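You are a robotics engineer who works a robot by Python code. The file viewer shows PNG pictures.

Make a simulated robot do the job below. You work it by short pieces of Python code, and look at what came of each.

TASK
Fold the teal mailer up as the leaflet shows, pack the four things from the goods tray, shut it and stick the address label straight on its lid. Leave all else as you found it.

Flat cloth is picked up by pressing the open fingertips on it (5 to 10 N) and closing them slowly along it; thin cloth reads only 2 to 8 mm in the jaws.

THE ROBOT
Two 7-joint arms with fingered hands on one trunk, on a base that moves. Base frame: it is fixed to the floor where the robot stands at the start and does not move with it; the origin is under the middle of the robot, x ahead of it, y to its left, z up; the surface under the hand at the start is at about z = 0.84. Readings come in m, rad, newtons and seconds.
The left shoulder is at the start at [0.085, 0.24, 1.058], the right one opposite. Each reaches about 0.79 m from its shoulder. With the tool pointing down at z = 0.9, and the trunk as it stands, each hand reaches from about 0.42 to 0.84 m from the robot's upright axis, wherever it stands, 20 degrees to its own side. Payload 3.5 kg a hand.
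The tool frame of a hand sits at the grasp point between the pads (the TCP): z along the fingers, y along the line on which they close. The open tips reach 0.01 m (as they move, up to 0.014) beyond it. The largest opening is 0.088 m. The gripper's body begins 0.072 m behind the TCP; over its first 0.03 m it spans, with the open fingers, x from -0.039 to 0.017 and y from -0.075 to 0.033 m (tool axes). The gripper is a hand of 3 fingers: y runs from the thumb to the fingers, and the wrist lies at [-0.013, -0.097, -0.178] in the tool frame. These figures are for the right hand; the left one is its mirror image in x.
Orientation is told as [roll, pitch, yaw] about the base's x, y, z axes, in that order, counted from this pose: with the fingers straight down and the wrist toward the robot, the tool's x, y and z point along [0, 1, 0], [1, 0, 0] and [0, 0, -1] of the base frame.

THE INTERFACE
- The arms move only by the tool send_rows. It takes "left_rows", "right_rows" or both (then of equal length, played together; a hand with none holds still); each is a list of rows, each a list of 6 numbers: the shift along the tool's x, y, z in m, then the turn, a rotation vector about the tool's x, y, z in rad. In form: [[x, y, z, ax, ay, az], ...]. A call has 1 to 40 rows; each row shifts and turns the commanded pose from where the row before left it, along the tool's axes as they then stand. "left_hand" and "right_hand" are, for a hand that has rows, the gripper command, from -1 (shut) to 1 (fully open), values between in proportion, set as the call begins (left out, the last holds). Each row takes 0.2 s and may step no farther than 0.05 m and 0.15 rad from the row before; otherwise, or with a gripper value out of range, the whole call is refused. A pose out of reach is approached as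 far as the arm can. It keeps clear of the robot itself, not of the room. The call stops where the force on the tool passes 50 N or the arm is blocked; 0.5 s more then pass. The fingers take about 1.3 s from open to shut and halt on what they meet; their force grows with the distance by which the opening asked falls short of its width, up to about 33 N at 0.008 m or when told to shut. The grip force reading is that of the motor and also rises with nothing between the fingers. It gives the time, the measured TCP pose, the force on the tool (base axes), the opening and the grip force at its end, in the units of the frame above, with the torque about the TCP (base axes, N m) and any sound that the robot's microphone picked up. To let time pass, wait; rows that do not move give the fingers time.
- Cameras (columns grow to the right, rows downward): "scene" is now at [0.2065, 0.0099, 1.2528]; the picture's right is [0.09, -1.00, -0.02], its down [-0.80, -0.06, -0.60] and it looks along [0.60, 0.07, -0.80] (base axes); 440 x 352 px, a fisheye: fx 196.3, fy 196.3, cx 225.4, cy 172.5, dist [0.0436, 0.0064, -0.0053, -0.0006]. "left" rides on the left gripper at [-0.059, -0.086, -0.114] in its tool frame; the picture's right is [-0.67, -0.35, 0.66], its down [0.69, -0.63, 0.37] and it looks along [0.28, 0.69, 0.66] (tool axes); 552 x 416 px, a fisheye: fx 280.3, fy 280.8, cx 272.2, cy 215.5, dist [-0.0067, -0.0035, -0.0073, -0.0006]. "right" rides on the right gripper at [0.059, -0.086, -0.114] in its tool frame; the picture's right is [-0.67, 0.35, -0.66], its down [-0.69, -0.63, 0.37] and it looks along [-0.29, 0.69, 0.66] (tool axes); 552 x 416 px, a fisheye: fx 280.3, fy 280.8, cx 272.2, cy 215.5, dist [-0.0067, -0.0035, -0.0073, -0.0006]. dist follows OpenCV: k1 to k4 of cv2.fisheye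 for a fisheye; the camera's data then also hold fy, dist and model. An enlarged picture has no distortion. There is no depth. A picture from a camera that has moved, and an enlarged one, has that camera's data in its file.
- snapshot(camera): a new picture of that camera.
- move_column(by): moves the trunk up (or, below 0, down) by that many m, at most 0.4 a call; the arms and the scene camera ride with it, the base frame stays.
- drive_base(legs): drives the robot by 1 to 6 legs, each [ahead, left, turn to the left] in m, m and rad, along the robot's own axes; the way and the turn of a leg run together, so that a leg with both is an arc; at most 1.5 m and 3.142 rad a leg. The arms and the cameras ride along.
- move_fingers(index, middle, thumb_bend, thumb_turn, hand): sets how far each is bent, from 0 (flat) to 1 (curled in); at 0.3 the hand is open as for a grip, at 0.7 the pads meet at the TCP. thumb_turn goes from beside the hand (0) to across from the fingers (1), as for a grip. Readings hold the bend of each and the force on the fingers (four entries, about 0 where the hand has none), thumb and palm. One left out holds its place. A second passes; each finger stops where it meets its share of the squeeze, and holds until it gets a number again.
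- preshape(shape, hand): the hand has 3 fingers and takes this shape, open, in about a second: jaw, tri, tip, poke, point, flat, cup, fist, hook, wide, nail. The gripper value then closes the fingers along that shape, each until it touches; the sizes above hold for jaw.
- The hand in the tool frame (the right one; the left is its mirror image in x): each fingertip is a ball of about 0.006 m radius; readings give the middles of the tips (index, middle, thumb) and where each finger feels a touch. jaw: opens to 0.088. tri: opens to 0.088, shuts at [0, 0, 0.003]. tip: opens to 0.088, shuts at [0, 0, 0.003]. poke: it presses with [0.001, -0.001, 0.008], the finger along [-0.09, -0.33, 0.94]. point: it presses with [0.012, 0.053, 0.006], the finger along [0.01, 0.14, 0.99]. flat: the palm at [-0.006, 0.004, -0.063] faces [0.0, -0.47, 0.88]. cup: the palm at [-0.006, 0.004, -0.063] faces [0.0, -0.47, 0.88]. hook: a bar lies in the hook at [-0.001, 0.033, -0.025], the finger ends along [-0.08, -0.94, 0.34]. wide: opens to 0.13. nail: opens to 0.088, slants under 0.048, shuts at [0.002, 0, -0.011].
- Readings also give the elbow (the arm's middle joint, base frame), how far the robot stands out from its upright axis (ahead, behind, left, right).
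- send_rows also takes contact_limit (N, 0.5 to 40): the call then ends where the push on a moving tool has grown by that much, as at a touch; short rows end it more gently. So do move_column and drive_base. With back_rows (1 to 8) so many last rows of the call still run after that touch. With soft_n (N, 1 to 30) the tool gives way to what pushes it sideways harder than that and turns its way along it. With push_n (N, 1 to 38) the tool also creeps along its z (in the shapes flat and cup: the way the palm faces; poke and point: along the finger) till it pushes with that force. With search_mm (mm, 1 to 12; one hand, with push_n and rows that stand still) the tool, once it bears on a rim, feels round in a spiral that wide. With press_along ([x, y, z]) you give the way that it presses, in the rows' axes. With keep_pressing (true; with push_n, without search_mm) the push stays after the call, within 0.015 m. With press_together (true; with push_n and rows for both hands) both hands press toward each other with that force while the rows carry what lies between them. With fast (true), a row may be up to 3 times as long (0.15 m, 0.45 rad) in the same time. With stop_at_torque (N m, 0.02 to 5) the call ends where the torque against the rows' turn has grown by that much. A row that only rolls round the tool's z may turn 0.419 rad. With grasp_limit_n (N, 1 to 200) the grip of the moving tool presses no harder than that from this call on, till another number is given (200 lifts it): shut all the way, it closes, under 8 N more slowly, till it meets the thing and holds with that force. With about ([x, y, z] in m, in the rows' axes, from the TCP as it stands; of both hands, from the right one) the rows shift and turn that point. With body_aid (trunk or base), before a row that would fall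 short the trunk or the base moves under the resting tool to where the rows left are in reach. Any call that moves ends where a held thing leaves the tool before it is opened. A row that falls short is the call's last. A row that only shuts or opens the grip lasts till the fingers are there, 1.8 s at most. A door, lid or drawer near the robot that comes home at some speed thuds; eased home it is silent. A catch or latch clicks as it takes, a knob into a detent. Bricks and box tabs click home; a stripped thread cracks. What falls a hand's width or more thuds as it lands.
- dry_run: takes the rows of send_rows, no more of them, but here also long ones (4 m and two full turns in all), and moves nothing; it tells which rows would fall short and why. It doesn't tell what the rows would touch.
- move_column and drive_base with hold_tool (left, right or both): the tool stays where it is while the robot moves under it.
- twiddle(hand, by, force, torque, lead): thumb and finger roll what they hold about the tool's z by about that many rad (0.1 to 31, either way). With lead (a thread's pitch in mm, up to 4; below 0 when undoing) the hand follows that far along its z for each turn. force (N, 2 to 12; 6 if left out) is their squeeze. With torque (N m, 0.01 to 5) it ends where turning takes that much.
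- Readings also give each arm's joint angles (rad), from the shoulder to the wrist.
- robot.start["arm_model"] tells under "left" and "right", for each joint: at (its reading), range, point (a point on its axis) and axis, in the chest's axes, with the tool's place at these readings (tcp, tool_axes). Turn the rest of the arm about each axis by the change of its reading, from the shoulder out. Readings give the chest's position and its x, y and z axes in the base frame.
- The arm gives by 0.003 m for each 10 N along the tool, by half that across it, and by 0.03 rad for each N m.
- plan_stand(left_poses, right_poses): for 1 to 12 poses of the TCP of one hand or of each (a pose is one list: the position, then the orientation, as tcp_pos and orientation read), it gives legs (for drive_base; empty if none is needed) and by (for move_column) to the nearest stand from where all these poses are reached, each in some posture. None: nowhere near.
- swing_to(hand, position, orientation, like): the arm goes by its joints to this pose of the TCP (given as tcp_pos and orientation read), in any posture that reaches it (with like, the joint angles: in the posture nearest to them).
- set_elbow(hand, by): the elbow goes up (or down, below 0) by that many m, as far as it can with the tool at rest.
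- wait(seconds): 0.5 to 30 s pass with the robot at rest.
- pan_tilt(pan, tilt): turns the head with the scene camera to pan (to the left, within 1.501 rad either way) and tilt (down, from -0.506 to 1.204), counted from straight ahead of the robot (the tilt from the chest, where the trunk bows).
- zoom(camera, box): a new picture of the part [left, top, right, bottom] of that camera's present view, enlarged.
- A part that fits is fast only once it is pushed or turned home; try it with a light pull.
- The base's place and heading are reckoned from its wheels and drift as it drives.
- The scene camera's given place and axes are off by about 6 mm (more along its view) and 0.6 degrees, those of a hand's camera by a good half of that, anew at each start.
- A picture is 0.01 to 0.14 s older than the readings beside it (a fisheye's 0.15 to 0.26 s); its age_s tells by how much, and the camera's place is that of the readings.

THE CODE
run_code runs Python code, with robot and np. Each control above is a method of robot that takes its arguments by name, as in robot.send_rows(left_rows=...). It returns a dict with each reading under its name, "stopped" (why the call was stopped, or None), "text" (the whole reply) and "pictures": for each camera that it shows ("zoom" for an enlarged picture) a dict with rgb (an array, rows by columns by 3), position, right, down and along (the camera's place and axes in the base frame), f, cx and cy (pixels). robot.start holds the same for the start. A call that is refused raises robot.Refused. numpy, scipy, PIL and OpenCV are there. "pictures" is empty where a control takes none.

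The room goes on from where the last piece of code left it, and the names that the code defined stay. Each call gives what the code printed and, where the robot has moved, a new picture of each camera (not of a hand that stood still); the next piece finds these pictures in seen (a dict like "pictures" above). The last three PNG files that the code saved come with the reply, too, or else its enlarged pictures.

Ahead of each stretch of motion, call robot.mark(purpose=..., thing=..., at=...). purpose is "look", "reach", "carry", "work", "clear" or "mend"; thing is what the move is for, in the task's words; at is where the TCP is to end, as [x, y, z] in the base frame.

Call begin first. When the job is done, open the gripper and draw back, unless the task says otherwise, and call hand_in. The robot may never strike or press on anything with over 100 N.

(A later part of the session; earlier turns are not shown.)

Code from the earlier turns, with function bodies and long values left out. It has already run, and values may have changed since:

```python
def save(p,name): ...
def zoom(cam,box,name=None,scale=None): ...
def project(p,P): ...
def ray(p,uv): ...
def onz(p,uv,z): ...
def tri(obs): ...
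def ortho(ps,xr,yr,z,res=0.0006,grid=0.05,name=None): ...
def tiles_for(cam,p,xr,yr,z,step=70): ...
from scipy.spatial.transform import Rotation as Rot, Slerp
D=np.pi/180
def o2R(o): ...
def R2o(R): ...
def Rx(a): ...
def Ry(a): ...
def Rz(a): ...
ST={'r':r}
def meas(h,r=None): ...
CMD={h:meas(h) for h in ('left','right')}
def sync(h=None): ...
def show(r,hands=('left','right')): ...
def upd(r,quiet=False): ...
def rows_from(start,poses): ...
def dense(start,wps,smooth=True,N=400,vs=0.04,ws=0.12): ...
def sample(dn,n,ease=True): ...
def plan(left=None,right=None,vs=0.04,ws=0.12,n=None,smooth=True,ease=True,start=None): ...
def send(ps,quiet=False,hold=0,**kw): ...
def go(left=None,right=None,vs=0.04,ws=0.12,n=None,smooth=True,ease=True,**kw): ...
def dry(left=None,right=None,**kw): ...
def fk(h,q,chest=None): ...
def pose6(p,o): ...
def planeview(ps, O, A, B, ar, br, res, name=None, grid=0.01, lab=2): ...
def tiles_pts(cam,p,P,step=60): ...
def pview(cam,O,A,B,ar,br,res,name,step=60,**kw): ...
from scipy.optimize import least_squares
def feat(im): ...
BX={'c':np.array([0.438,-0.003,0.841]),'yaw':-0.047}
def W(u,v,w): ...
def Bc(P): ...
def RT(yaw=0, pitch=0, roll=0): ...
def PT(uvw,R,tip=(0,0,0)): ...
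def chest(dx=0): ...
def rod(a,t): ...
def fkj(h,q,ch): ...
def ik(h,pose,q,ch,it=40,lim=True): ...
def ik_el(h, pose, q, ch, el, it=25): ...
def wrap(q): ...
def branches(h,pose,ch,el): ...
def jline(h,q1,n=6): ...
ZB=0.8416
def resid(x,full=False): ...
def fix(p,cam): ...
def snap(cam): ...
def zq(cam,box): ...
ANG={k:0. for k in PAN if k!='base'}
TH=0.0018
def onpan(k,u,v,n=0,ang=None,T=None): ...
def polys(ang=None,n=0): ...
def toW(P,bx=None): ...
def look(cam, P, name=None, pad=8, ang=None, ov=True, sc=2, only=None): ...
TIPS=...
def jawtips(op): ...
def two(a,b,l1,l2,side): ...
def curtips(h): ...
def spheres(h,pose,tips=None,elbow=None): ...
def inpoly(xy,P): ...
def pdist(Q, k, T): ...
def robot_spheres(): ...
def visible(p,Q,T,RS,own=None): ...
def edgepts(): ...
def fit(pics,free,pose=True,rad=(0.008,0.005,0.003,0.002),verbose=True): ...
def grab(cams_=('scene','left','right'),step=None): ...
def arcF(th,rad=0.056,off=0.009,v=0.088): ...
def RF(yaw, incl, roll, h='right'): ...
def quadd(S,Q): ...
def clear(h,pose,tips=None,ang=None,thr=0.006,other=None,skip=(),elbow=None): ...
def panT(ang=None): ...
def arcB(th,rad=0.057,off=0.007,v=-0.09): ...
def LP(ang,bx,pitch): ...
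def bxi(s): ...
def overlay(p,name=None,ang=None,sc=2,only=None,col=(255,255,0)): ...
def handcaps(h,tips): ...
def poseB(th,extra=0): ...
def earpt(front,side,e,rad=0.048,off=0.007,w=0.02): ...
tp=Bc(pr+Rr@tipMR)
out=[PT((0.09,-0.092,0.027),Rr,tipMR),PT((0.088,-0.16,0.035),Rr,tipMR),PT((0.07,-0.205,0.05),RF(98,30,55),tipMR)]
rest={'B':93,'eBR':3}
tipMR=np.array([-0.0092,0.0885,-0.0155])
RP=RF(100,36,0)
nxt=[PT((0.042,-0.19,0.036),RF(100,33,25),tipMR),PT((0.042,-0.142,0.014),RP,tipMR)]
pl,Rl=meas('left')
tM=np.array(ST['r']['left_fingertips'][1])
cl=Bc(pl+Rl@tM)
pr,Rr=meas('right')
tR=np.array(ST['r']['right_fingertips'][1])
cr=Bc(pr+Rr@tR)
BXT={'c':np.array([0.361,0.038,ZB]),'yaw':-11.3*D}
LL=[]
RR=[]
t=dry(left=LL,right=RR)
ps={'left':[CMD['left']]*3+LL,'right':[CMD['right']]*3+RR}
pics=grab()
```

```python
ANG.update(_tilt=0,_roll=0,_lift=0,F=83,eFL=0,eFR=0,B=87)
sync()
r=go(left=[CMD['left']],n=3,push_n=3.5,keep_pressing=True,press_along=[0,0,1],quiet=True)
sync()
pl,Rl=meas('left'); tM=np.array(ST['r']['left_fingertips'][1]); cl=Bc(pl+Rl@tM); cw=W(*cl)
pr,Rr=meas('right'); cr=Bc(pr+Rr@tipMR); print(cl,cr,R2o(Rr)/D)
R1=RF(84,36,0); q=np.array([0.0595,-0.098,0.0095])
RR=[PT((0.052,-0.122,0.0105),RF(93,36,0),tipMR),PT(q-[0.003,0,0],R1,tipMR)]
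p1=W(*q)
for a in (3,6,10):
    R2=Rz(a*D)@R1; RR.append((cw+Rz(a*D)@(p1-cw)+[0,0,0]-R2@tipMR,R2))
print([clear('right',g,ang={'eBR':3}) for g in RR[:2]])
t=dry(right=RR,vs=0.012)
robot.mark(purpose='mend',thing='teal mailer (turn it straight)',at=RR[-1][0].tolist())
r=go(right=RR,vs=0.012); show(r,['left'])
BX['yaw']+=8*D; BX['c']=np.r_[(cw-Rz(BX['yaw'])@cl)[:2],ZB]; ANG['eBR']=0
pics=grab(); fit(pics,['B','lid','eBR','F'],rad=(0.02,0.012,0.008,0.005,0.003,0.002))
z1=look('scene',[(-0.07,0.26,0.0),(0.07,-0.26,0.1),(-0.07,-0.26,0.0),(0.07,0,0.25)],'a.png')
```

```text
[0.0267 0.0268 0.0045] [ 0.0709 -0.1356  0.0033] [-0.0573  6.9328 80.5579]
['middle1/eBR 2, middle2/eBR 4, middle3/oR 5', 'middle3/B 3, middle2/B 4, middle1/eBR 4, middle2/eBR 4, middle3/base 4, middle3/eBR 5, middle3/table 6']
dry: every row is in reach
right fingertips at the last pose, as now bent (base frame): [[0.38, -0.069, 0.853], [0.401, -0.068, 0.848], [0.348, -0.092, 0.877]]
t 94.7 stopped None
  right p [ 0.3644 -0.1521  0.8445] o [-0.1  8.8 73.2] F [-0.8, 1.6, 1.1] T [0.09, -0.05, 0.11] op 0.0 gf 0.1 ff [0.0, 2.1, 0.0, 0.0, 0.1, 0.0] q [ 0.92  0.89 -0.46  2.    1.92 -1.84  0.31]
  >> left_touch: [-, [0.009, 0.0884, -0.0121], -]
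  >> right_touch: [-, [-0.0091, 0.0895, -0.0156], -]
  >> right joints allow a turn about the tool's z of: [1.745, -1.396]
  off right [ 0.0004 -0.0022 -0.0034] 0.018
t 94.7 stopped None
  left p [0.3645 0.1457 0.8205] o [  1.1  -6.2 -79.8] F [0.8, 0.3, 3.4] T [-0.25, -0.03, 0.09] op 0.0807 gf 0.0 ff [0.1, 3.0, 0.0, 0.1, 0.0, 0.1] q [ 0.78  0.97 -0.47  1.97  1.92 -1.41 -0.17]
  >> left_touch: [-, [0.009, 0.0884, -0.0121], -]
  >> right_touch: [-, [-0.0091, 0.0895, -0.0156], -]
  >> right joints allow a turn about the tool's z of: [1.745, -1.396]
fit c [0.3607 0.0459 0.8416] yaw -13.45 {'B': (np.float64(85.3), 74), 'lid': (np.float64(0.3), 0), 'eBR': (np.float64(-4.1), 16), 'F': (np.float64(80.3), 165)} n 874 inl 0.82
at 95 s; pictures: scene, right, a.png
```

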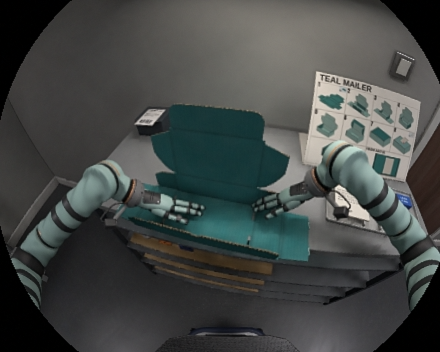

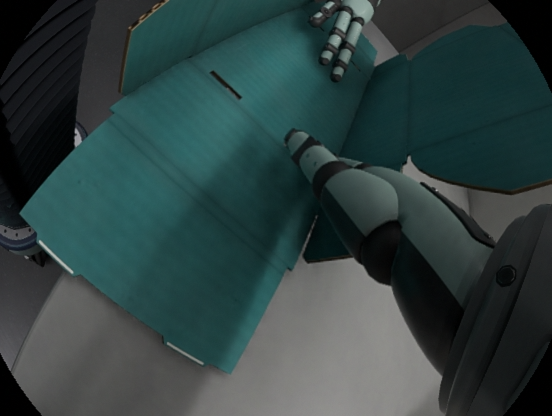

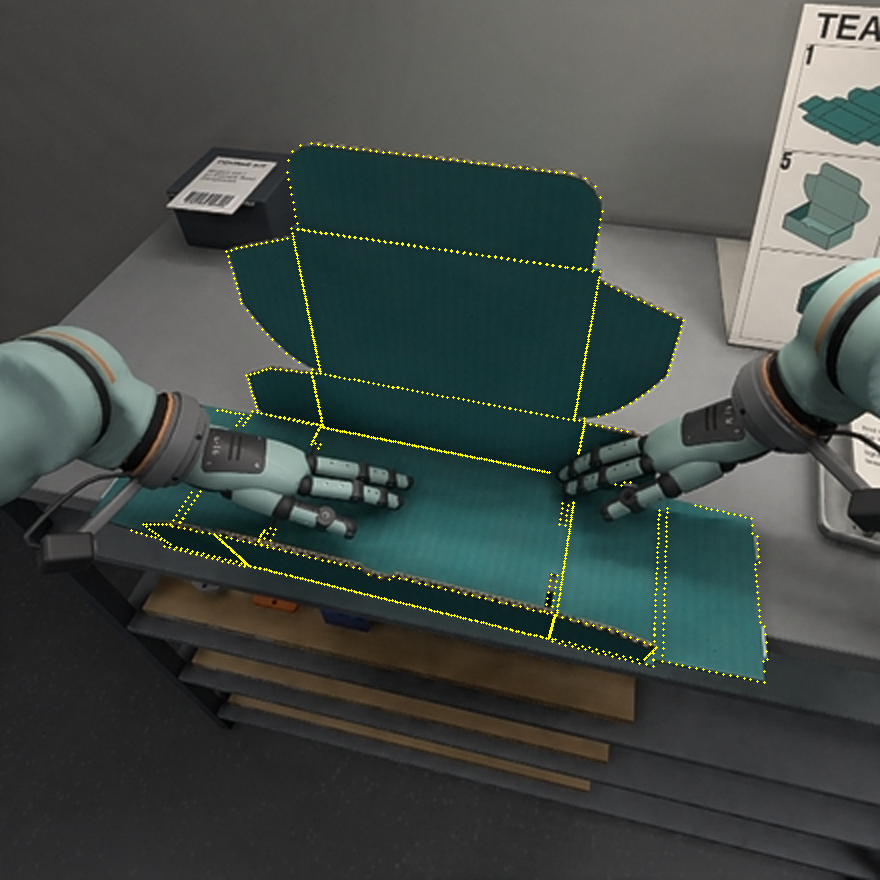

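```python
def sync(h=None):
    for k in ([h] if h else ['left','right']):
        p,R=meas(k); Fv=np.array(ST['r'][k+'_force']); Tq=np.array(ST['r'][k+'_ft_torque'])
        if np.linalg.norm(Fv)>1.8:
            p=p-R@((R.T@Fv)*[0.00015,0.00015,0.0003]); R=Rot.from_rotvec(-0.03*Tq).as_matrix()@R
        CMD[k]=(p,R)
def contact_pose(h,k,flatuv,R,ref,ang,tips=None,parts=('index3','middle3','index2','middle2'),pen=0.0005,side=-1):
    # puts tool point ref over the panel point, then shifts along the panel normal till the named parts touch (side -1: outer face)
    T=panT(ang); P=onpan(k,*flatuv,T=T); n=T[k][0][:,2]*side; nW=Rz(BX['yaw'])@n
    g=(toW(P)-R@ref,R); S,nm=spheres(h,g,tips); sel=np.isin(nm,parts); Q=Bc(S[sel,:3]); rr=S[sel,3]
    for d in np.arange(0.05,-0.02,-0.0003):
        if (pdist(Q+n*d,k,T)[0]-rr-TH/2).min()<-pen: break
    return (g[0]+nW*d,R)
sync()
tipsF=np.array([[0.0096,0.0805,-0.0195],[-0.0092,0.0887,-0.016],[0.0388,0.045,-0.0404]]); print(curtips('right'))
cen=(tipsF[0]+tipsF[1])/2
ANG.update(eBR=0)
RE=RF(88,36,-9)
def earB(e,B=88): 
    return contact_pose('right','eBR',(67+np.interp(e,[0,90],[11,14]),-(111+np.interp(e,[0,60,130],[48,50,50]))),RE,cen,{'eBR':e,'B':B},tipsF)
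for e in (0,20,45,70,90,110,130):
    g=earB(e); print(e,[np.round(Bc(g[0]+g[1]@t)*1000) for t in tipsF],clear('right',g,tipsF,ang={'eBR':e,'B':88}))
def REf(e): return RF(np.interp(e,[0,60,130],[92,98,116]),36,-9)
def earF(e,Fw=83): 
    return contact_pose('right','eFR',(-67-np.interp(e,[0,90],[11,12]),-(111+np.interp(e,[0,60,90,130],[48,45,42,46]))),REf(e),cen,{'eFR':e,'F':Fw},tipsF)
for e in (0,20,45,70,90,110,130):
    g=earF(e); print(e,[np.round(Bc(g[0]+g[1]@t)*1000) for t in tipsF],clear('right',g,tipsF,ang={'eFR':e,'F':83,'eBR':87}))
```

```text
[[ 0.0097  0.0817 -0.0208]
 [-0.0069  0.0902 -0.0162]
 [ 0.0339  0.0478 -0.0403]]
0 [array([  75., -163.,   11.]), array([  94., -155.,    8.]), array([  45., -197.,   32.])] index2/eBR -1, index3/eBR 0, index1/eBR 1, middle3/table 4
20 [array([  55., -166.,   12.]), array([  73., -157.,   10.]), array([  24., -200.,   34.])] index2/eBR -1, index3/eBR -0, middle3/oR 5, middle3/table 5, index3/oR 6, index1/eBR 6
45 [array([  30., -158.,   14.]), array([  49., -149.,   11.]), array([  -0., -191.,   36.])] index3/eBR -1, index2/eBR 0, middle3/oR 5
70 [array([  14., -139.,   15.]), array([  32., -131.,   13.]), array([ -17., -173.,   37.])] middle3/eBR -1, index3/eBR 1, index2/eBR 3
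90 [array([   8., -126.,   16.]), array([  27., -117.,   14.]), array([ -22., -160.,   38.])] middle3/eBR -1
110 [array([   6., -111.,   16.]), array([  25., -102.,   14.]), array([ -24., -145.,   38.])] middle3/eBR -1
130 [array([ 10., -95.,  16.]), array([ 28., -87.,  14.]), array([ -21., -129.,   38.])] middle3/eBR -1
0 [array([ -97., -164.,    9.]), array([ -79., -154.,    7.]), array([-125., -200.,   31.])] middle2/eFR -1, middle1/eFR 1, middle3/eFR 2, middle3/oR 6
20 [array([ -77., -166.,   11.]), array([ -59., -155.,    9.]), array([-103., -203.,   33.])] middle3/eFR -1, middle2/eFR 0, middle3/oR 3, middle1/eFR 5
45 [array([ -56., -161.,   14.]), array([ -39., -149.,   12.]), array([ -81., -199.,   36.])] middle3/eFR -1, middle2/eFR 5, middle3/oR 6
70 [array([ -41., -147.,   16.]), array([ -24., -134.,   14.]), array([ -63., -186.,   38.])] middle3/eFR -1
90 [array([ -34., -131.,   17.]), array([ -19., -117.,   15.]), array([ -53., -173.,   39.])] middle3/eFR -1
110 [array([ -31., -114.,   18.]), array([-17., -99.,  15.]), array([ -45., -157.,   40.])] middle3/eFR -1
130 [array([-34., -97.,  17.]), array([-22., -80.,  15.]), array([ -45., -141.,   39.])] middle3/eFR -1, index3/eFR 4, middle1/eBR 6
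at 95 s; pictures: none, as the robot has not moved
```

```python
robot.mark(purpose='work',thing='teal mailer (hold its base)',at=meas('left')[0].tolist())
r=go(left=[CMD['left']],n=3,push_n=20,keep_pressing=True,press_along=[0,0,1],quiet=True)
ti=tipsF[0]
app=[PT((0.036,-0.125,0.016),RE,ti),PT((0.042,-0.193,0.017),RE,ti),PT((0.08,-0.196,0.016),RE,ti),PT((0.082,-0.168,0.013),RE,ti)]
for g in plan(right=app,vs=0.015)['right']: print(clear('right',g,tipsF,thr=0.004),end=' | ')
sw=[earB(e) for e in (0,15,30,45,60)]
t=dry(right=app+sw,vs=0.02)
if 'short' not in t:
    robot.mark(purpose='reach',thing='teal mailer (right back ear)',at=app[-1][0].tolist())
    r=go(right=app,vs=0.022,quiet=True)
    robot.mark(purpose='work',thing='teal mailer (fold right back ear in)',at=earB(130)[0].tolist())
    r=go(right=sw,vs=0.012,hold=2)
    ANG['eBR']=55
    pics=grab(); fit(pics,['B','lid','eBR'],rad=(0.015,0.008,0.005,0.003,0.002))
    print(clear('right',meas('right')))
    z1=look('scene',[(-0.07,0.0,0.0),(0.07,-0.2,0.1),(-0.07,-0.2,0.0),(0.07,0,0.1)],'a.png')
```

```text
off left [-0.      0.0007  0.0025] 0.029
middle3/B 0, middle3/eBR 0, middle2/eBR 1, middle1/eBR 1, middle3/base 3, middle2/B 4 |  |  |  | middle3/eBR 3, middle2/eBR 4 | middle3/eBR 2 |  |  |  |  |  |  | dry: every row is in reach
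right fingertips at the last pose, as now bent (base frame): [[0.344, -0.1, 0.858], [0.365, -0.097, 0.855], [0.312, -0.126, 0.878]]
  off right [-0.0028 -0.0024  0.0021] 0.006
t 100.7 stopped None
  right p [ 0.3401 -0.1848  0.8505] o [-7.6  7.9 78.8] F [-1.0, -0.4, 0.8] T [-0.01, -0.01, -0.02] op 0.0807 gf 0.0 ff [0.3, 0.3, 0.0, 0.1, 0.1, 0.0] q [ 0.77  0.96 -0.33  2.15  1.92 -1.83  0.15]
  >> left_touch: [[-0.0102, 0.0786, -0.0154], [0.0087, 0.0889, -0.0146], -]
  >> right_touch: [[0.009, 0.0875, -0.0199], [-0.0048, 0.0957, -0.0161], -]
  >> right joints allow a turn about the tool's z of: [1.396, -4.363]
fit c [0.3628 0.0434 0.8416] yaw -12.45 {'B': (np.float64(88.4), 64), 'lid': (np.float64(1.0), 0), 'eBR': (np.float64(63.1), 50)} n 877 inl 0.81
index3/eBR -2, middle3/eBR -1, index2/eBR 1
at 101 s; pictures: scene, right, left, a.png
```

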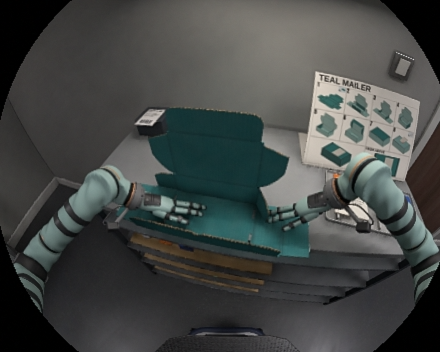

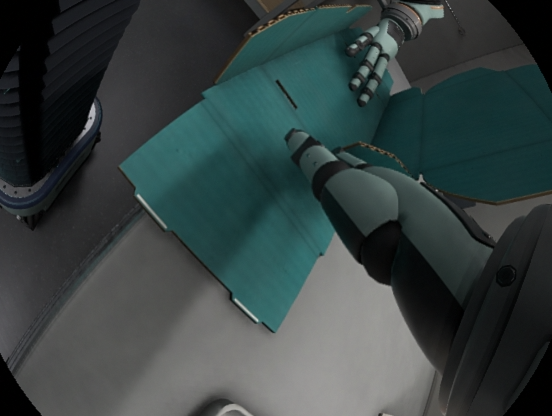

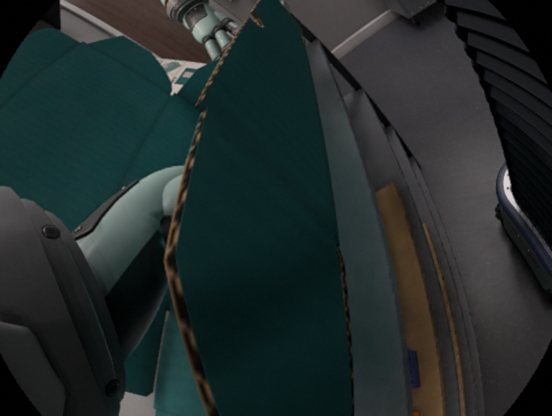

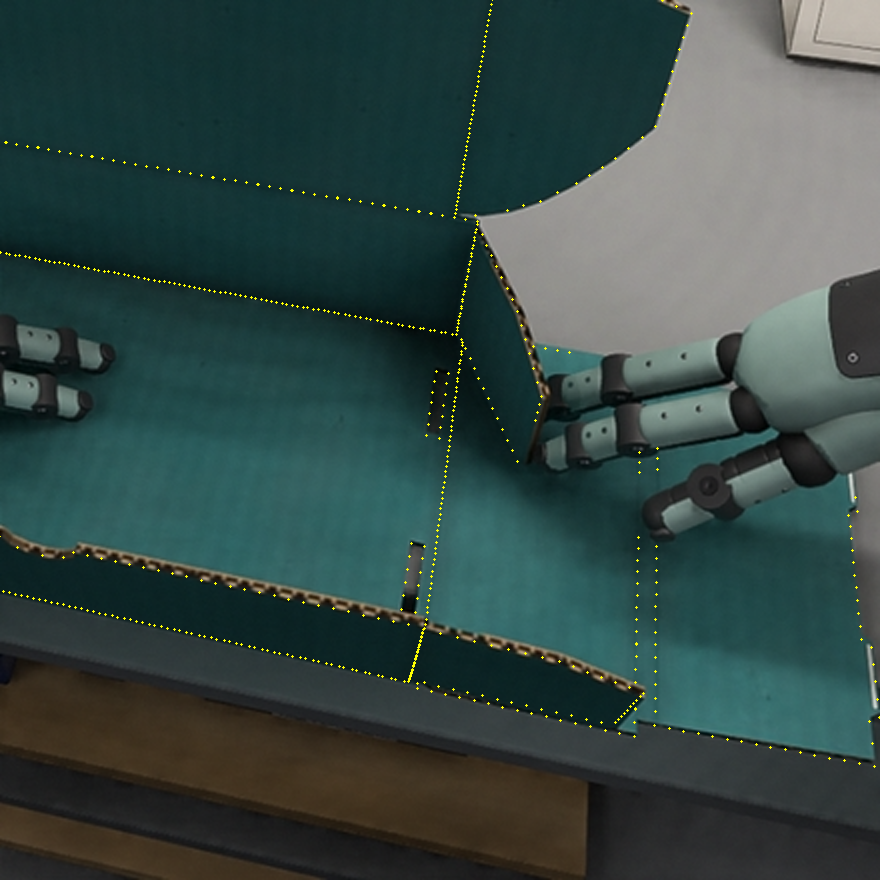

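```python
sync('right')
sw=[earB(e) for e in (75,90,105,118,129)]
r=go(right=sw,vs=0.013,hold=2)
ANG['eBR']=128
pics=grab(); fit(pics,['B','lid','eBR'],rad=(0.015,0.008,0.005,0.003,0.002))
print(clear('right',meas('right')))
z1=look('scene',[(-0.07,0.0,0.0),(0.07,-0.2,0.1),(-0.07,-0.2,0.0),(0.07,0,0.1)],'a.png')
```

```text
t 103.0 stopped None
  right p [ 0.347  -0.1344  0.8509] o [-7.4  8.1 78.8] F [-0.3, -0.8, -0.3] T [0.02, -0.01, 0.04] op 0.0 gf 0.0 ff [0.1, 1.0, 0.1, 0.1, 0.0, 0.1] q [ 0.91  0.87 -0.47  2.13  1.84 -1.83  0.27]
  >> left_touch: [[-0.0093, 0.0797, -0.016], [0.0081, 0.0897, -0.0137], -]
  >> right_touch: [-, [-0.011, 0.0954, -0.0152], -]
  >> right joints allow a turn about the tool's z of: [1.396, -4.363]
fit c [0.3625 0.0438 0.8416] yaw -12.39 {'B': (np.float64(88.0), 48), 'lid': (np.float64(1.6), 0), 'eBR': (np.float64(130.2), 53)} n 849 inl 0.81
middle3/eBR -0
at 103 s; pictures: scene, right, a.png
```

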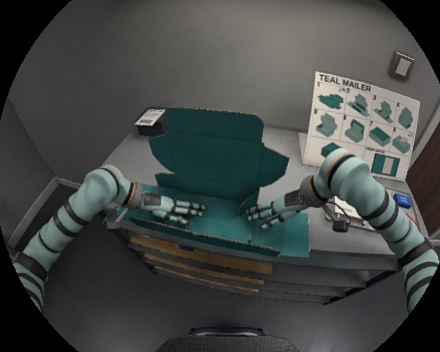

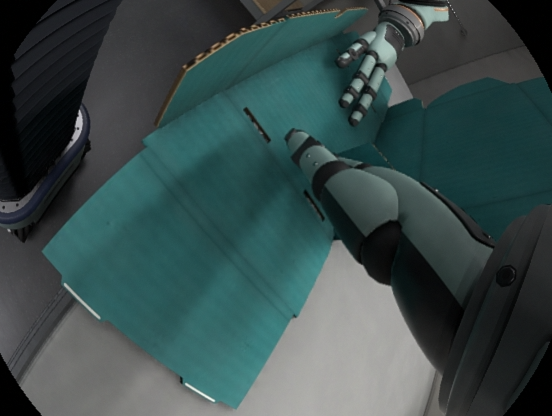

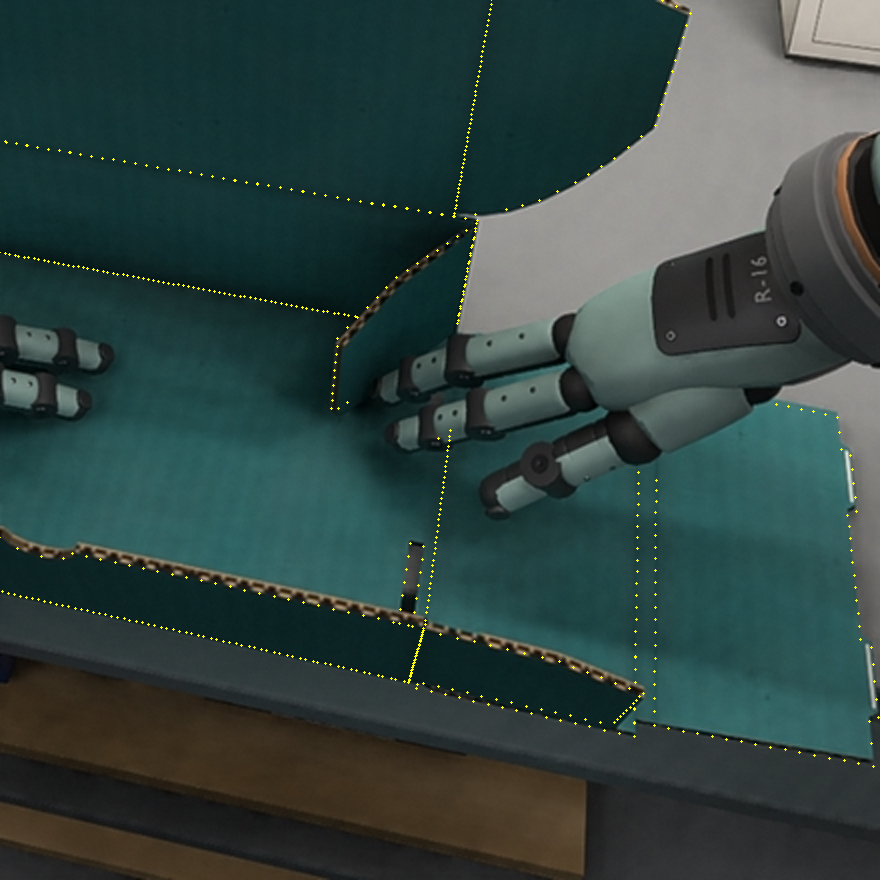

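```python
tm=tipsF[1]; ANG['eBR']=87
pics=grab(('scene','right')); ANG['eBR']=130; fit(pics,['F','eFR'],pose=False); ANG['eBR']=87
app=[PT((0.022,-0.12,0.015),RE,tm),PT((-0.01,-0.178,0.017),RF(90,36,-9),tm),PT((-0.06,-0.19,0.017),REf(0),tm),PT((-0.086,-0.18,0.014),REf(0),tm),PT((-0.086,-0.158,0.010),REf(0),tm)]
for g in plan(right=app,vs=0.015)['right']: print(clear('right',g,tipsF,thr=0.004),end=' | ')
sw=[earF(e,np.interp(e,[0,60],[ANG['F'],85])) for e in (0,15,30,45,60,75,90,105,118,129)]
t=dry(right=app+sw,vs=0.02)
if 'short' not in t:
    robot.mark(purpose='reach',thing='teal mailer (right front ear)',at=app[-1][0].tolist())
    r=go(right=app,vs=0.025,quiet=True)
    pics=grab(); fit(pics,['B','eBR','F','eFR'],rad=(0.015,0.008,0.005,0.003,0.002))
    robot.mark(purpose='work',thing='teal mailer (fold right front ear in)',at=sw[-1][0].tolist())
    r=go(right=sw,vs=0.013,hold=2)
    ANG['eFR']=128; ANG['F']=85
    pics=grab(); fit(pics,['B','eBR','F','eFR'],rad=(0.015,0.008,0.005,0.003,0.002))
    print(clear('right',meas('right')))
    z1=look('scene',[(-0.07,0.0,0.0),(0.07,-0.2,0.1),(-0.07,-0.2,0.0),(0.07,0,0.1)],'a.png')
```

```text
fit c [0.3625 0.0438 0.8416] yaw -12.39 {'F': (np.float64(82.1), 135), 'eFR': (np.float64(-1.1), 46)} n 678 inl 0.82
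middle2/eBR -7, index2/eBR -6, index1/eBR -2, middle3/eBR -2, index3/eBR -1, middle1/eBR 1 | middle3/eBR -7, index3/eBR -2, index2/eBR -0, middle2/eBR 1 | middle3/eBR 4 |  |  |  |  |  |  |  |  |  |  |  |  | dry: right hand would fall short: row 9, 10 (row 9: joint 4 at its end (1 is at the shoulder); short by 0.005 m and 0.0 rad; another posture of the arm reaches the last pose; with body_aid the robot looks for a place from which the rows are in reach)
right fingertips at the last pose, as now bent (base frame): [[0.309, -0.043, 0.858], [0.325, -0.03, 0.854], [0.293, -0.08, 0.878]]
at 103 s; pictures: scene, 779_zoom.png, 780_zoom.png, 781_zoom.png
```

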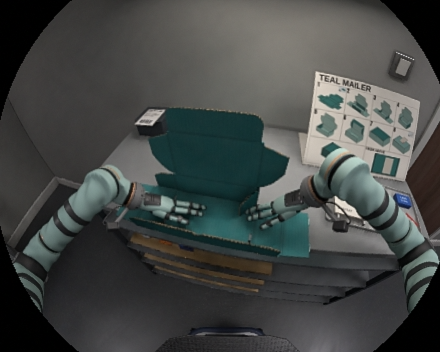

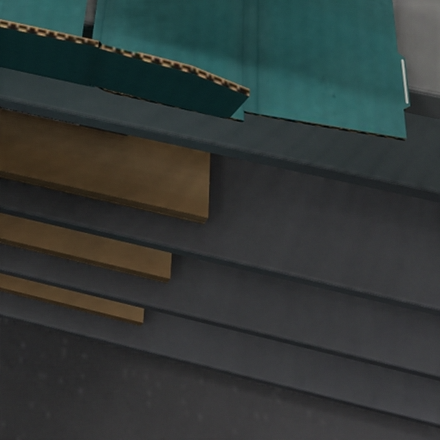

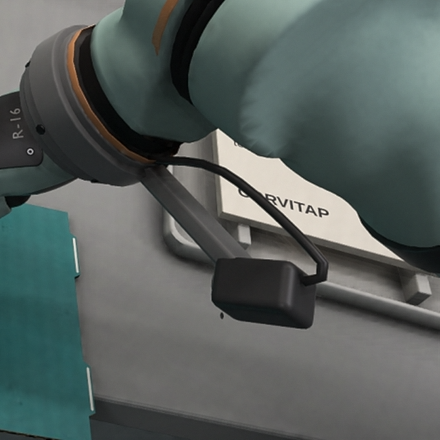

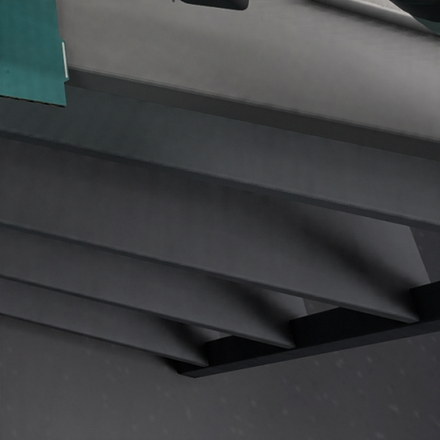

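```python
def REf(e): return RF(np.interp(e,[0,60,130],[101,103,116]),np.interp(e,[0,60],[31,36]),-9)
app=[PT((0.022,-0.12,0.015),RE,tm),PT((-0.01,-0.178,0.017),RF(95,34,-9),tm),PT((-0.06,-0.188,0.016),REf(0),tm),PT((-0.087,-0.18,0.013),REf(0),tm),PT((-0.089,-0.159,0.010),REf(0),tm)]
for g in plan(right=app,vs=0.015)['right'][2:]: print(clear('right',g,tipsF,thr=0.004),end=' | ')
sw=[earF(e,np.interp(e,[0,60],[ANG['F'],85])) for e in (0,15,30,45,60,75,90,105,118,129)]
t=dry(right=app+sw,vs=0.02)
if 'short' not in t:
    robot.mark(purpose='reach',thing='teal mailer (right front ear)',at=app[-1][0].tolist())
    r=go(right=app,vs=0.025,quiet=True)
    pics=grab(); fit(pics,['B','eBR','F','eFR'],rad=(0.015,0.008,0.005,0.003,0.002))
    robot.mark(purpose='work',thing='teal mailer (fold right front ear in)',at=sw[-1][0].tolist())
    r=go(right=sw,vs=0.013,hold=2)
    ANG['eFR']=128; ANG['F']=85
    pics=grab(); fit(pics,['B','eBR','F','eFR'],rad=(0.015,0.008,0.005,0.003,0.002))
    print(clear('right',meas('right')))
    z1=look('scene',[(-0.07,0.0,0.0),(0.07,-0.2,0.1),(-0.07,-0.2,0.0),(0.07,0,0.1)],'a.png')
```

```text
|  |  |  |  |  |  |  |  |  |  |  | dry: every row is in reach
right fingertips at the last pose, as now bent (base frame): [[0.309, -0.043, 0.858], [0.325, -0.03, 0.854], [0.293, -0.08, 0.878]]
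fit c [0.362  0.0435 0.8416] yaw -12.22 {'B': (np.float64(87.6), 44), 'eBR': (np.float64(85.0), 51), 'F': (np.float64(81.1), 185), 'eFR': (np.float64(-2.5), 36)} n 762 inl 0.87
t 109.0 stopped None
  right p [ 0.3457 -0.119   0.851 ] o [ -7.2   8.4 107.4] F [-0.1, -0.9, 1.5] T [0.03, -0.03, 0.02] op 0.0 gf 0.1 ff [0.0, 1.1, 0.0, 0.0, 0.1, 0.0] q [ 0.99  0.8  -0.5   1.98  2.11 -1.96 -0.17]
  >> left_touch: [[-0.0099, 0.0786, -0.0152], [0.0086, 0.0887, -0.0137], -]
  >> right_touch: [-, [-0.0056, 0.0977, -0.022], -]
  >> right joints allow a turn about the tool's z of: [1.92, -4.014]
fit c [0.3624 0.0434 0.8416] yaw -12.16 {'B': (np.float64(87.6), 43), 'eBR': (np.float64(85.8), 53), 'F': (np.float64(86.0), 186), 'eFR': (np.float64(133.6), 77)} n 823 inl 0.84
middle3/eFR -1, middle1/eBR 6
at 109 s; pictures: scene, right, left, a.png
```

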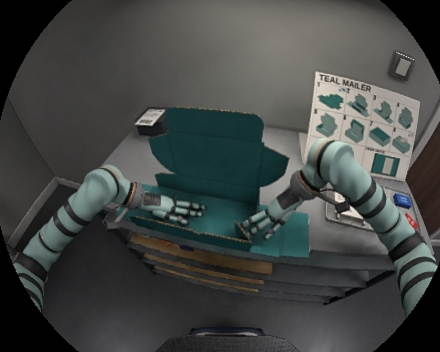

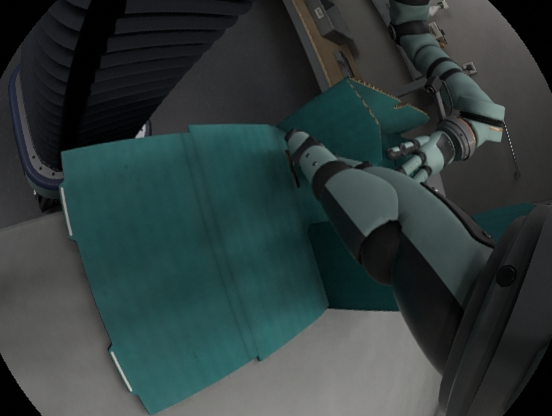

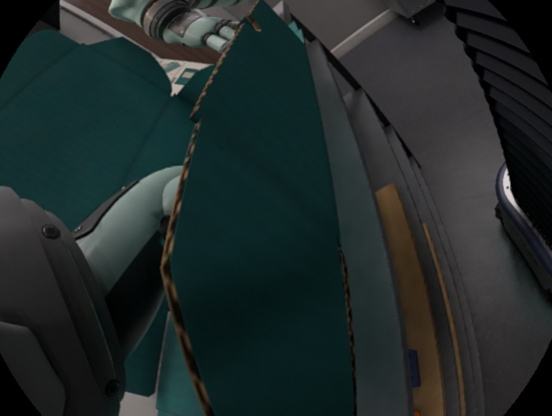

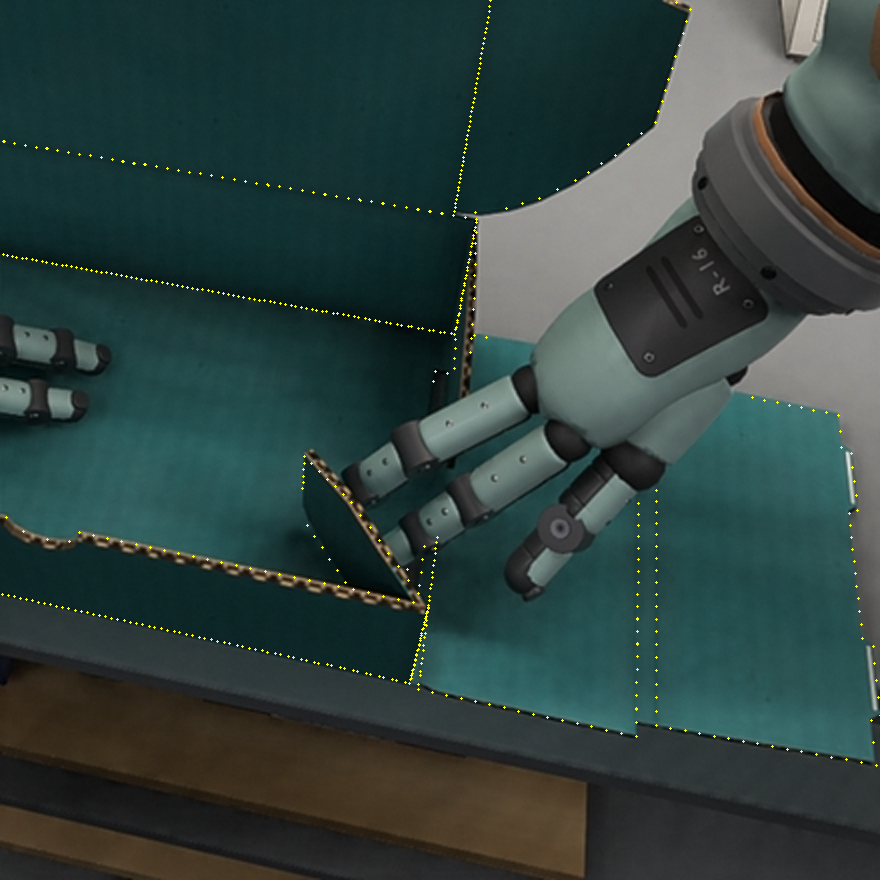

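```python
sync(); ANG['eFR']=88
MX=np.array([-1,1,1]); tiL=tipsF[0]*MX; tmL=tipsF[1]*MX; cenL=cen*MX
RHR=RF(86,52,0)
Rp=[earF(105,86),earF(82,86),PT((-0.012,-0.135,0.06),RF(100,42,-4),tm),PT((0.0,-0.1,0.095),RF(90,50,0),tm),PT((0.008,-0.04,0.06),RHR,tm),PT((0.01,-0.025,0.016),RHR,tm)]
REL=RF(-84,36,-9,'left')
Lp=[PT((0.012,0.05,0.02),RF(-72,26,-3,'left'),tiL),PT((0.03,0.15,0.02),REL,tiL),PT((0.045,0.194,0.017),REL,tiL),PT((0.082,0.196,0.016),REL,tiL),PT((0.085,0.168,0.013),REL,tiL)]
ps=plan(left=Lp,right=Rp,vs=0.025)
for a,b in zip(ps['left'],ps['right']): print('L',clear('left',a,tipsF,thr=0.005,other=spheres('right',b,tipsF)),'  R',clear('right',b,tipsF,thr=0.005))
t=dry(left=Lp,right=Rp,vs=0.025)
```

```text
L middle3/base -4, middle3/table -2, index3/base -2, index3/table 0   R middle2/eFR -7, index2/eFR -7, index3/eFR -6, middle1/eFR -5, index1/eFR 2, middle3/eFR 3, middle1/eBR 4
L    R middle3/eFR -7, middle2/eFR 3
L    R 
L    R 
L    R 
L    R 
L    R 
L    R 
L    R 
L    R 
L    R 
L    R 
L    R 
L    R 
dry: every row is in reach
left fingertips at the last pose, as now bent (base frame): [[0.481, 0.191, 0.849], [0.499, 0.179, 0.847], [0.461, 0.225, 0.871]]
right fingertips at the last pose, as now bent (base frame): [[0.347, 0.018, 0.865], [0.368, 0.023, 0.862], [0.318, 0.003, 0.896]]
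at 109 s; pictures: scene
```

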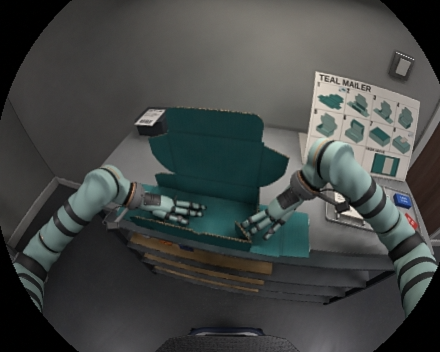

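```python
import re,ast
def drytips(h,row):
    t=robot.dry_run(**{h+'_rows':[row]})['text']
    return np.array(ast.literal_eval(re.search(r'\(base frame\): (\[\[.*?\]\])',t).group(1)))
def csync(h,verbose=True):
    t0=drytips(h,[0,0,0,0,0,0]); A=[(drytips(h,list(e)+[0,0,0])-t0).mean(0) for e in (np.array([0,1.,0]),np.array([0,0,1.]))]
    R=Rot.align_vectors(A,[[0,1,0],[0,0,1]])[0].as_matrix()
    p=(t0-np.array(ST['r'][h+'_fingertips'])@R.T).mean(0)
    if verbose: print(h,'cmd shift',p-CMD[h][0],'rot',Rot.from_matrix(R@CMD[h][1].T).as_rotvec(),'vs measured',p-meas(h)[0])
    CMD[h]=(p,R)
csync('left'); csync('right')
```

```text
left cmd shift [-0.      0.0014 -0.0048] rot [ 0.0081  0.0028 -0.0029] vs measured [-0.0001  0.0012 -0.0109]
right cmd shift [-0.      0.0003 -0.0004] rot [ 0.0021 -0.0001  0.0038] vs measured [-0.      0.0003 -0.0004]
at 109 s; pictures: scene
```

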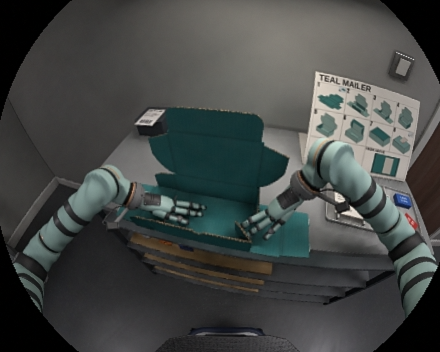

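```python
pl,Rl=CMD['left']
Lp=[(pl+[0,0,0.034],Rl),PT((0.015,0.07,0.024),RF(-74,28,-3,'left'),tiL),PT((0.03,0.15,0.021),REL,tiL),PT((0.045,0.194,0.018),REL,tiL),PT((0.082,0.196,0.016),REL,tiL),PT((0.085,0.168,0.013),REL,tiL)]
t=dry(left=Lp,right=Rp,vs=0.025)
if 'short' not in t:
    robot.mark(purpose='reach',thing='teal mailer (left back ear; hold its base)',at=Lp[-1][0].tolist())
    r=go(left=Lp,right=Rp,vs=0.025)
    pr,Rr=CMD['right']
    robot.mark(purpose='work',thing='teal mailer (hold its base)',at=(pr-[0,0,0.01]).tolist())
    r=go(right=[(pr-[0,0,0.012],Rr)],n=3,hold=2,push_n=18,keep_pressing=True,press_along=(Rr.T@[0,0,-1]).tolist())
    pics=grab(); fit(pics,['B','eBR','F','eFR','eBL','eFL'],rad=(0.012,0.008,0.005,0.003,0.002))
    print(r['left_fingertips'],r['right_fingertips'])
    z1=look('scene',[(-0.07,0.26,0.0),(0.07,-0.26,0.1),(-0.07,-0.26,0.0),(0.07,0,0.25)],'a.png')
```

```text
dry: every row is in reach
left fingertips at the last pose, as now bent (base frame): [[0.481, 0.19, 0.853], [0.498, 0.178, 0.851], [0.46, 0.224, 0.875]]
right fingertips at the last pose, as now bent (base frame): [[0.347, 0.018, 0.865], [0.369, 0.023, 0.863], [0.318, 0.003, 0.896]]
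t 113.0 stopped None
  left p [0.5078 0.2685 0.8466] o [   7.2    8.  -100.6] F [-0.6, -0.2, 0.4] T [-0.01, 0.02, -0.03] op 0.0 gf 0.1 ff [0.0, 0.1, 0.0, 0.0, 0.1, 0.0] q [ 1.22  0.9  -0.57  1.14  2.24 -1.94 -0.79]
  right p [ 0.3343 -0.0656  0.8793] o [-0.1 23.9 73.9] F [1.0, 0.2, 0.5] T [-0.02, 0.0, 0.0] op 0.0 gf 0.0 ff [0.0, 0.0, 0.0, 0.1, 0.0, 0.1] q [ 1.41  0.77 -0.91  1.96  2.05 -1.97  0.77]
  >> left joints allow a turn about the tool's z of: [3.142, -4.014]
  >> right joints allow a turn about the tool's z of: [2.094, -1.047]
t 114.5 stopped None
  right p [ 0.3341 -0.064   0.8609] o [-0.5 21.4 73.7] F [-0.7, -3.6, 16.2] T [1.27, -0.55, 0.03] op 0.0 gf 0.1 ff [0.0, 15.7, 0.1, 0.0, 0.4, 0.1] q [ 1.34  0.76 -0.89  1.98  1.96 -1.92  0.72]
  >> right_touch: [-, [-0.0096, 0.0929, -0.0185], [0.0301, 0.0151, -0.0507]]
  >> right joints allow a turn about the tool's z of: [2.094, -1.222]
  off right [0.0001 0.0002 0.0043] 0.042
fit c [0.3614 0.0507 0.8416] yaw -12.84 {'B': (np.float64(87.4), 12), 'eBR': (np.float64(131.6), 21), 'F': (np.float64(94.7), 43), 'eFR': (np.float64(88.3), 13), 'eBL': (np.float64(-17.7), 26), 'eFL': (np.float64(-3.8), 6)} n 281 inl 0.70
[[-0.0091, 0.0791, -0.018], [0.0096, 0.0893, -0.0156], [-0.0338, 0.0478, -0.0393]] [[0.009, 0.0809, -0.0208], [-0.0091, 0.0923, -0.0205], [0.0332, 0.0482, -0.0401]]
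at 115 s; pictures: scene, right, left, a.png
```

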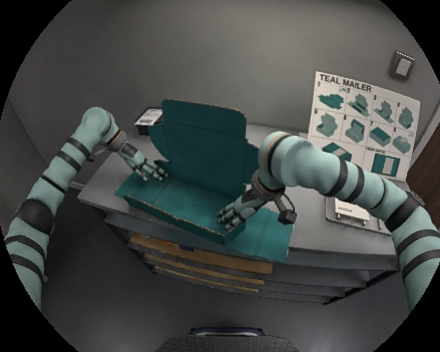

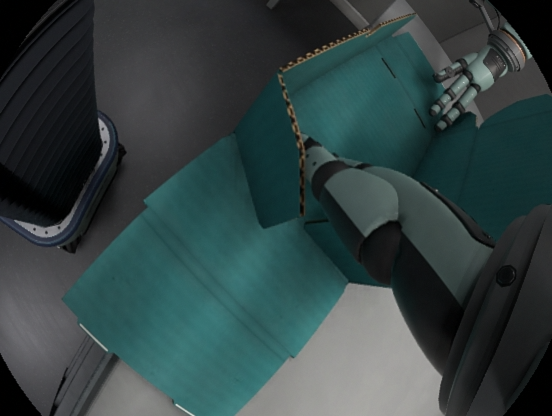

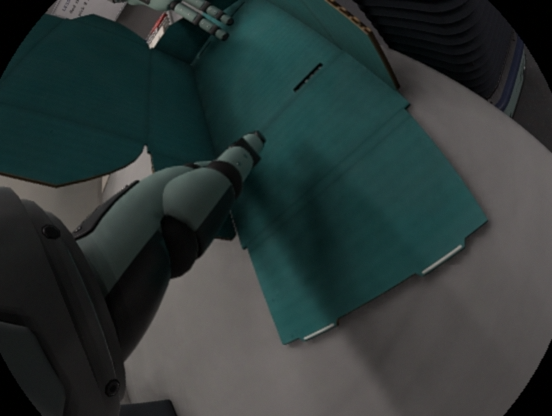

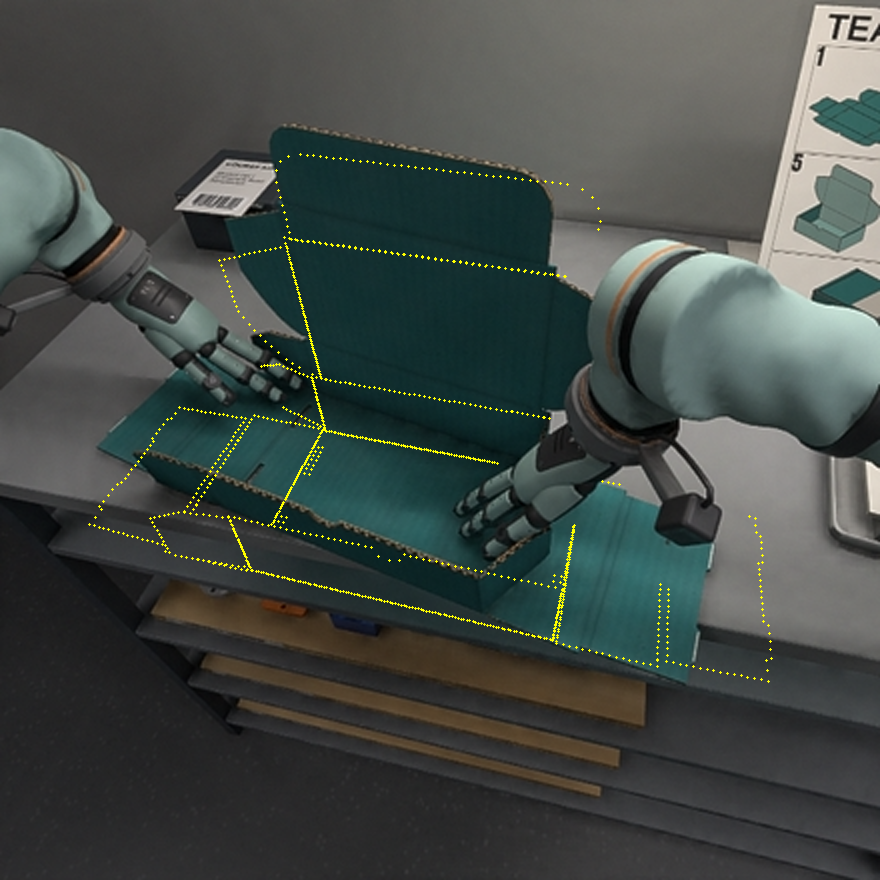

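```python
def hand_fit(z,pairs,sc=2):
    # pairs: (pixel in the saved picture, box-frame point)
    def res(x):
        bx={'c':np.array([x[0],x[1],ZB]),'yaw':x[2]}
        return np.concatenate([(project(z,toW(np.array(P),bx))+0.5)*sc-0.5-np.array(px) for px,P in pairs])
    s=least_squares(res,[BX['c'][0],BX['c'][1],BX['yaw']]); BX.update({'c':np.array([s.x[0],s.x[1],ZB]),'yaw':s.x[2]}); print('hand fit',s.x[:2],s.x[2]/D,np.round(s.fun,1))
hand_fit(z1,[((686,680),(-0.0613,-0.25,0)),((97,452),(-0.0613,0.25,0)),((484,611),(-0.067,-0.112,0))])
ANG.update(B=88,F=86,eBR=86,eFR=88,eBL=0,eFL=0,lid=1)
fit(pics,['B','lid','eBR','F','eFR','eBL','eFL'],rad=(0.012,0.008,0.005,0.003,0.002))
for h in CMD: print(h,[np.round(Bc(meas(h)[0]+meas(h)[1]@np.array(t))*1000) for t in ST['r'][h+'_fingertips']],clear(h,meas(h)))
overlay(z1,'a.png'); overlay(snap('left'),'b.png'); overlay(snap('right'),'c.png');
```

```text
hand fit [0.3945 0.0824] -21.596827164155005 [ 1.8  0.9 -3.2 -2.9  0.6 -0.8]
fit c [0.393  0.0825 0.8416] yaw -22.06 {'B': (np.float64(87.5), 78), 'lid': (np.float64(1.7), 0), 'eBR': (np.float64(88.8), 26), 'F': (np.float64(85.1), 156), 'eFR': (np.float64(92.9), 32), 'eBL': (np.float64(-1.0), 27), 'eFL': (np.float64(-2.7), 68)} n 764 inl 0.77
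left [array([ 41., 134.,  11.]), array([ 61., 128.,   9.]), array([  8., 157.,  33.])] middle3/eBL -0, middle2/eBL 3, middle3/oL 3, index3/oL 4, middle3/table 5
right [array([-17., -76.,   9.]), array([ -0., -64.,   5.]), array([ -39., -102.,   39.])] thumb2/eFR -6, thumb1/eFR -5, middle3/base -1, middle3/table 0, index1/eFR 2, index3/base 3, index3/table 5
at 115 s; pictures: a.png, b.png, c.png
```

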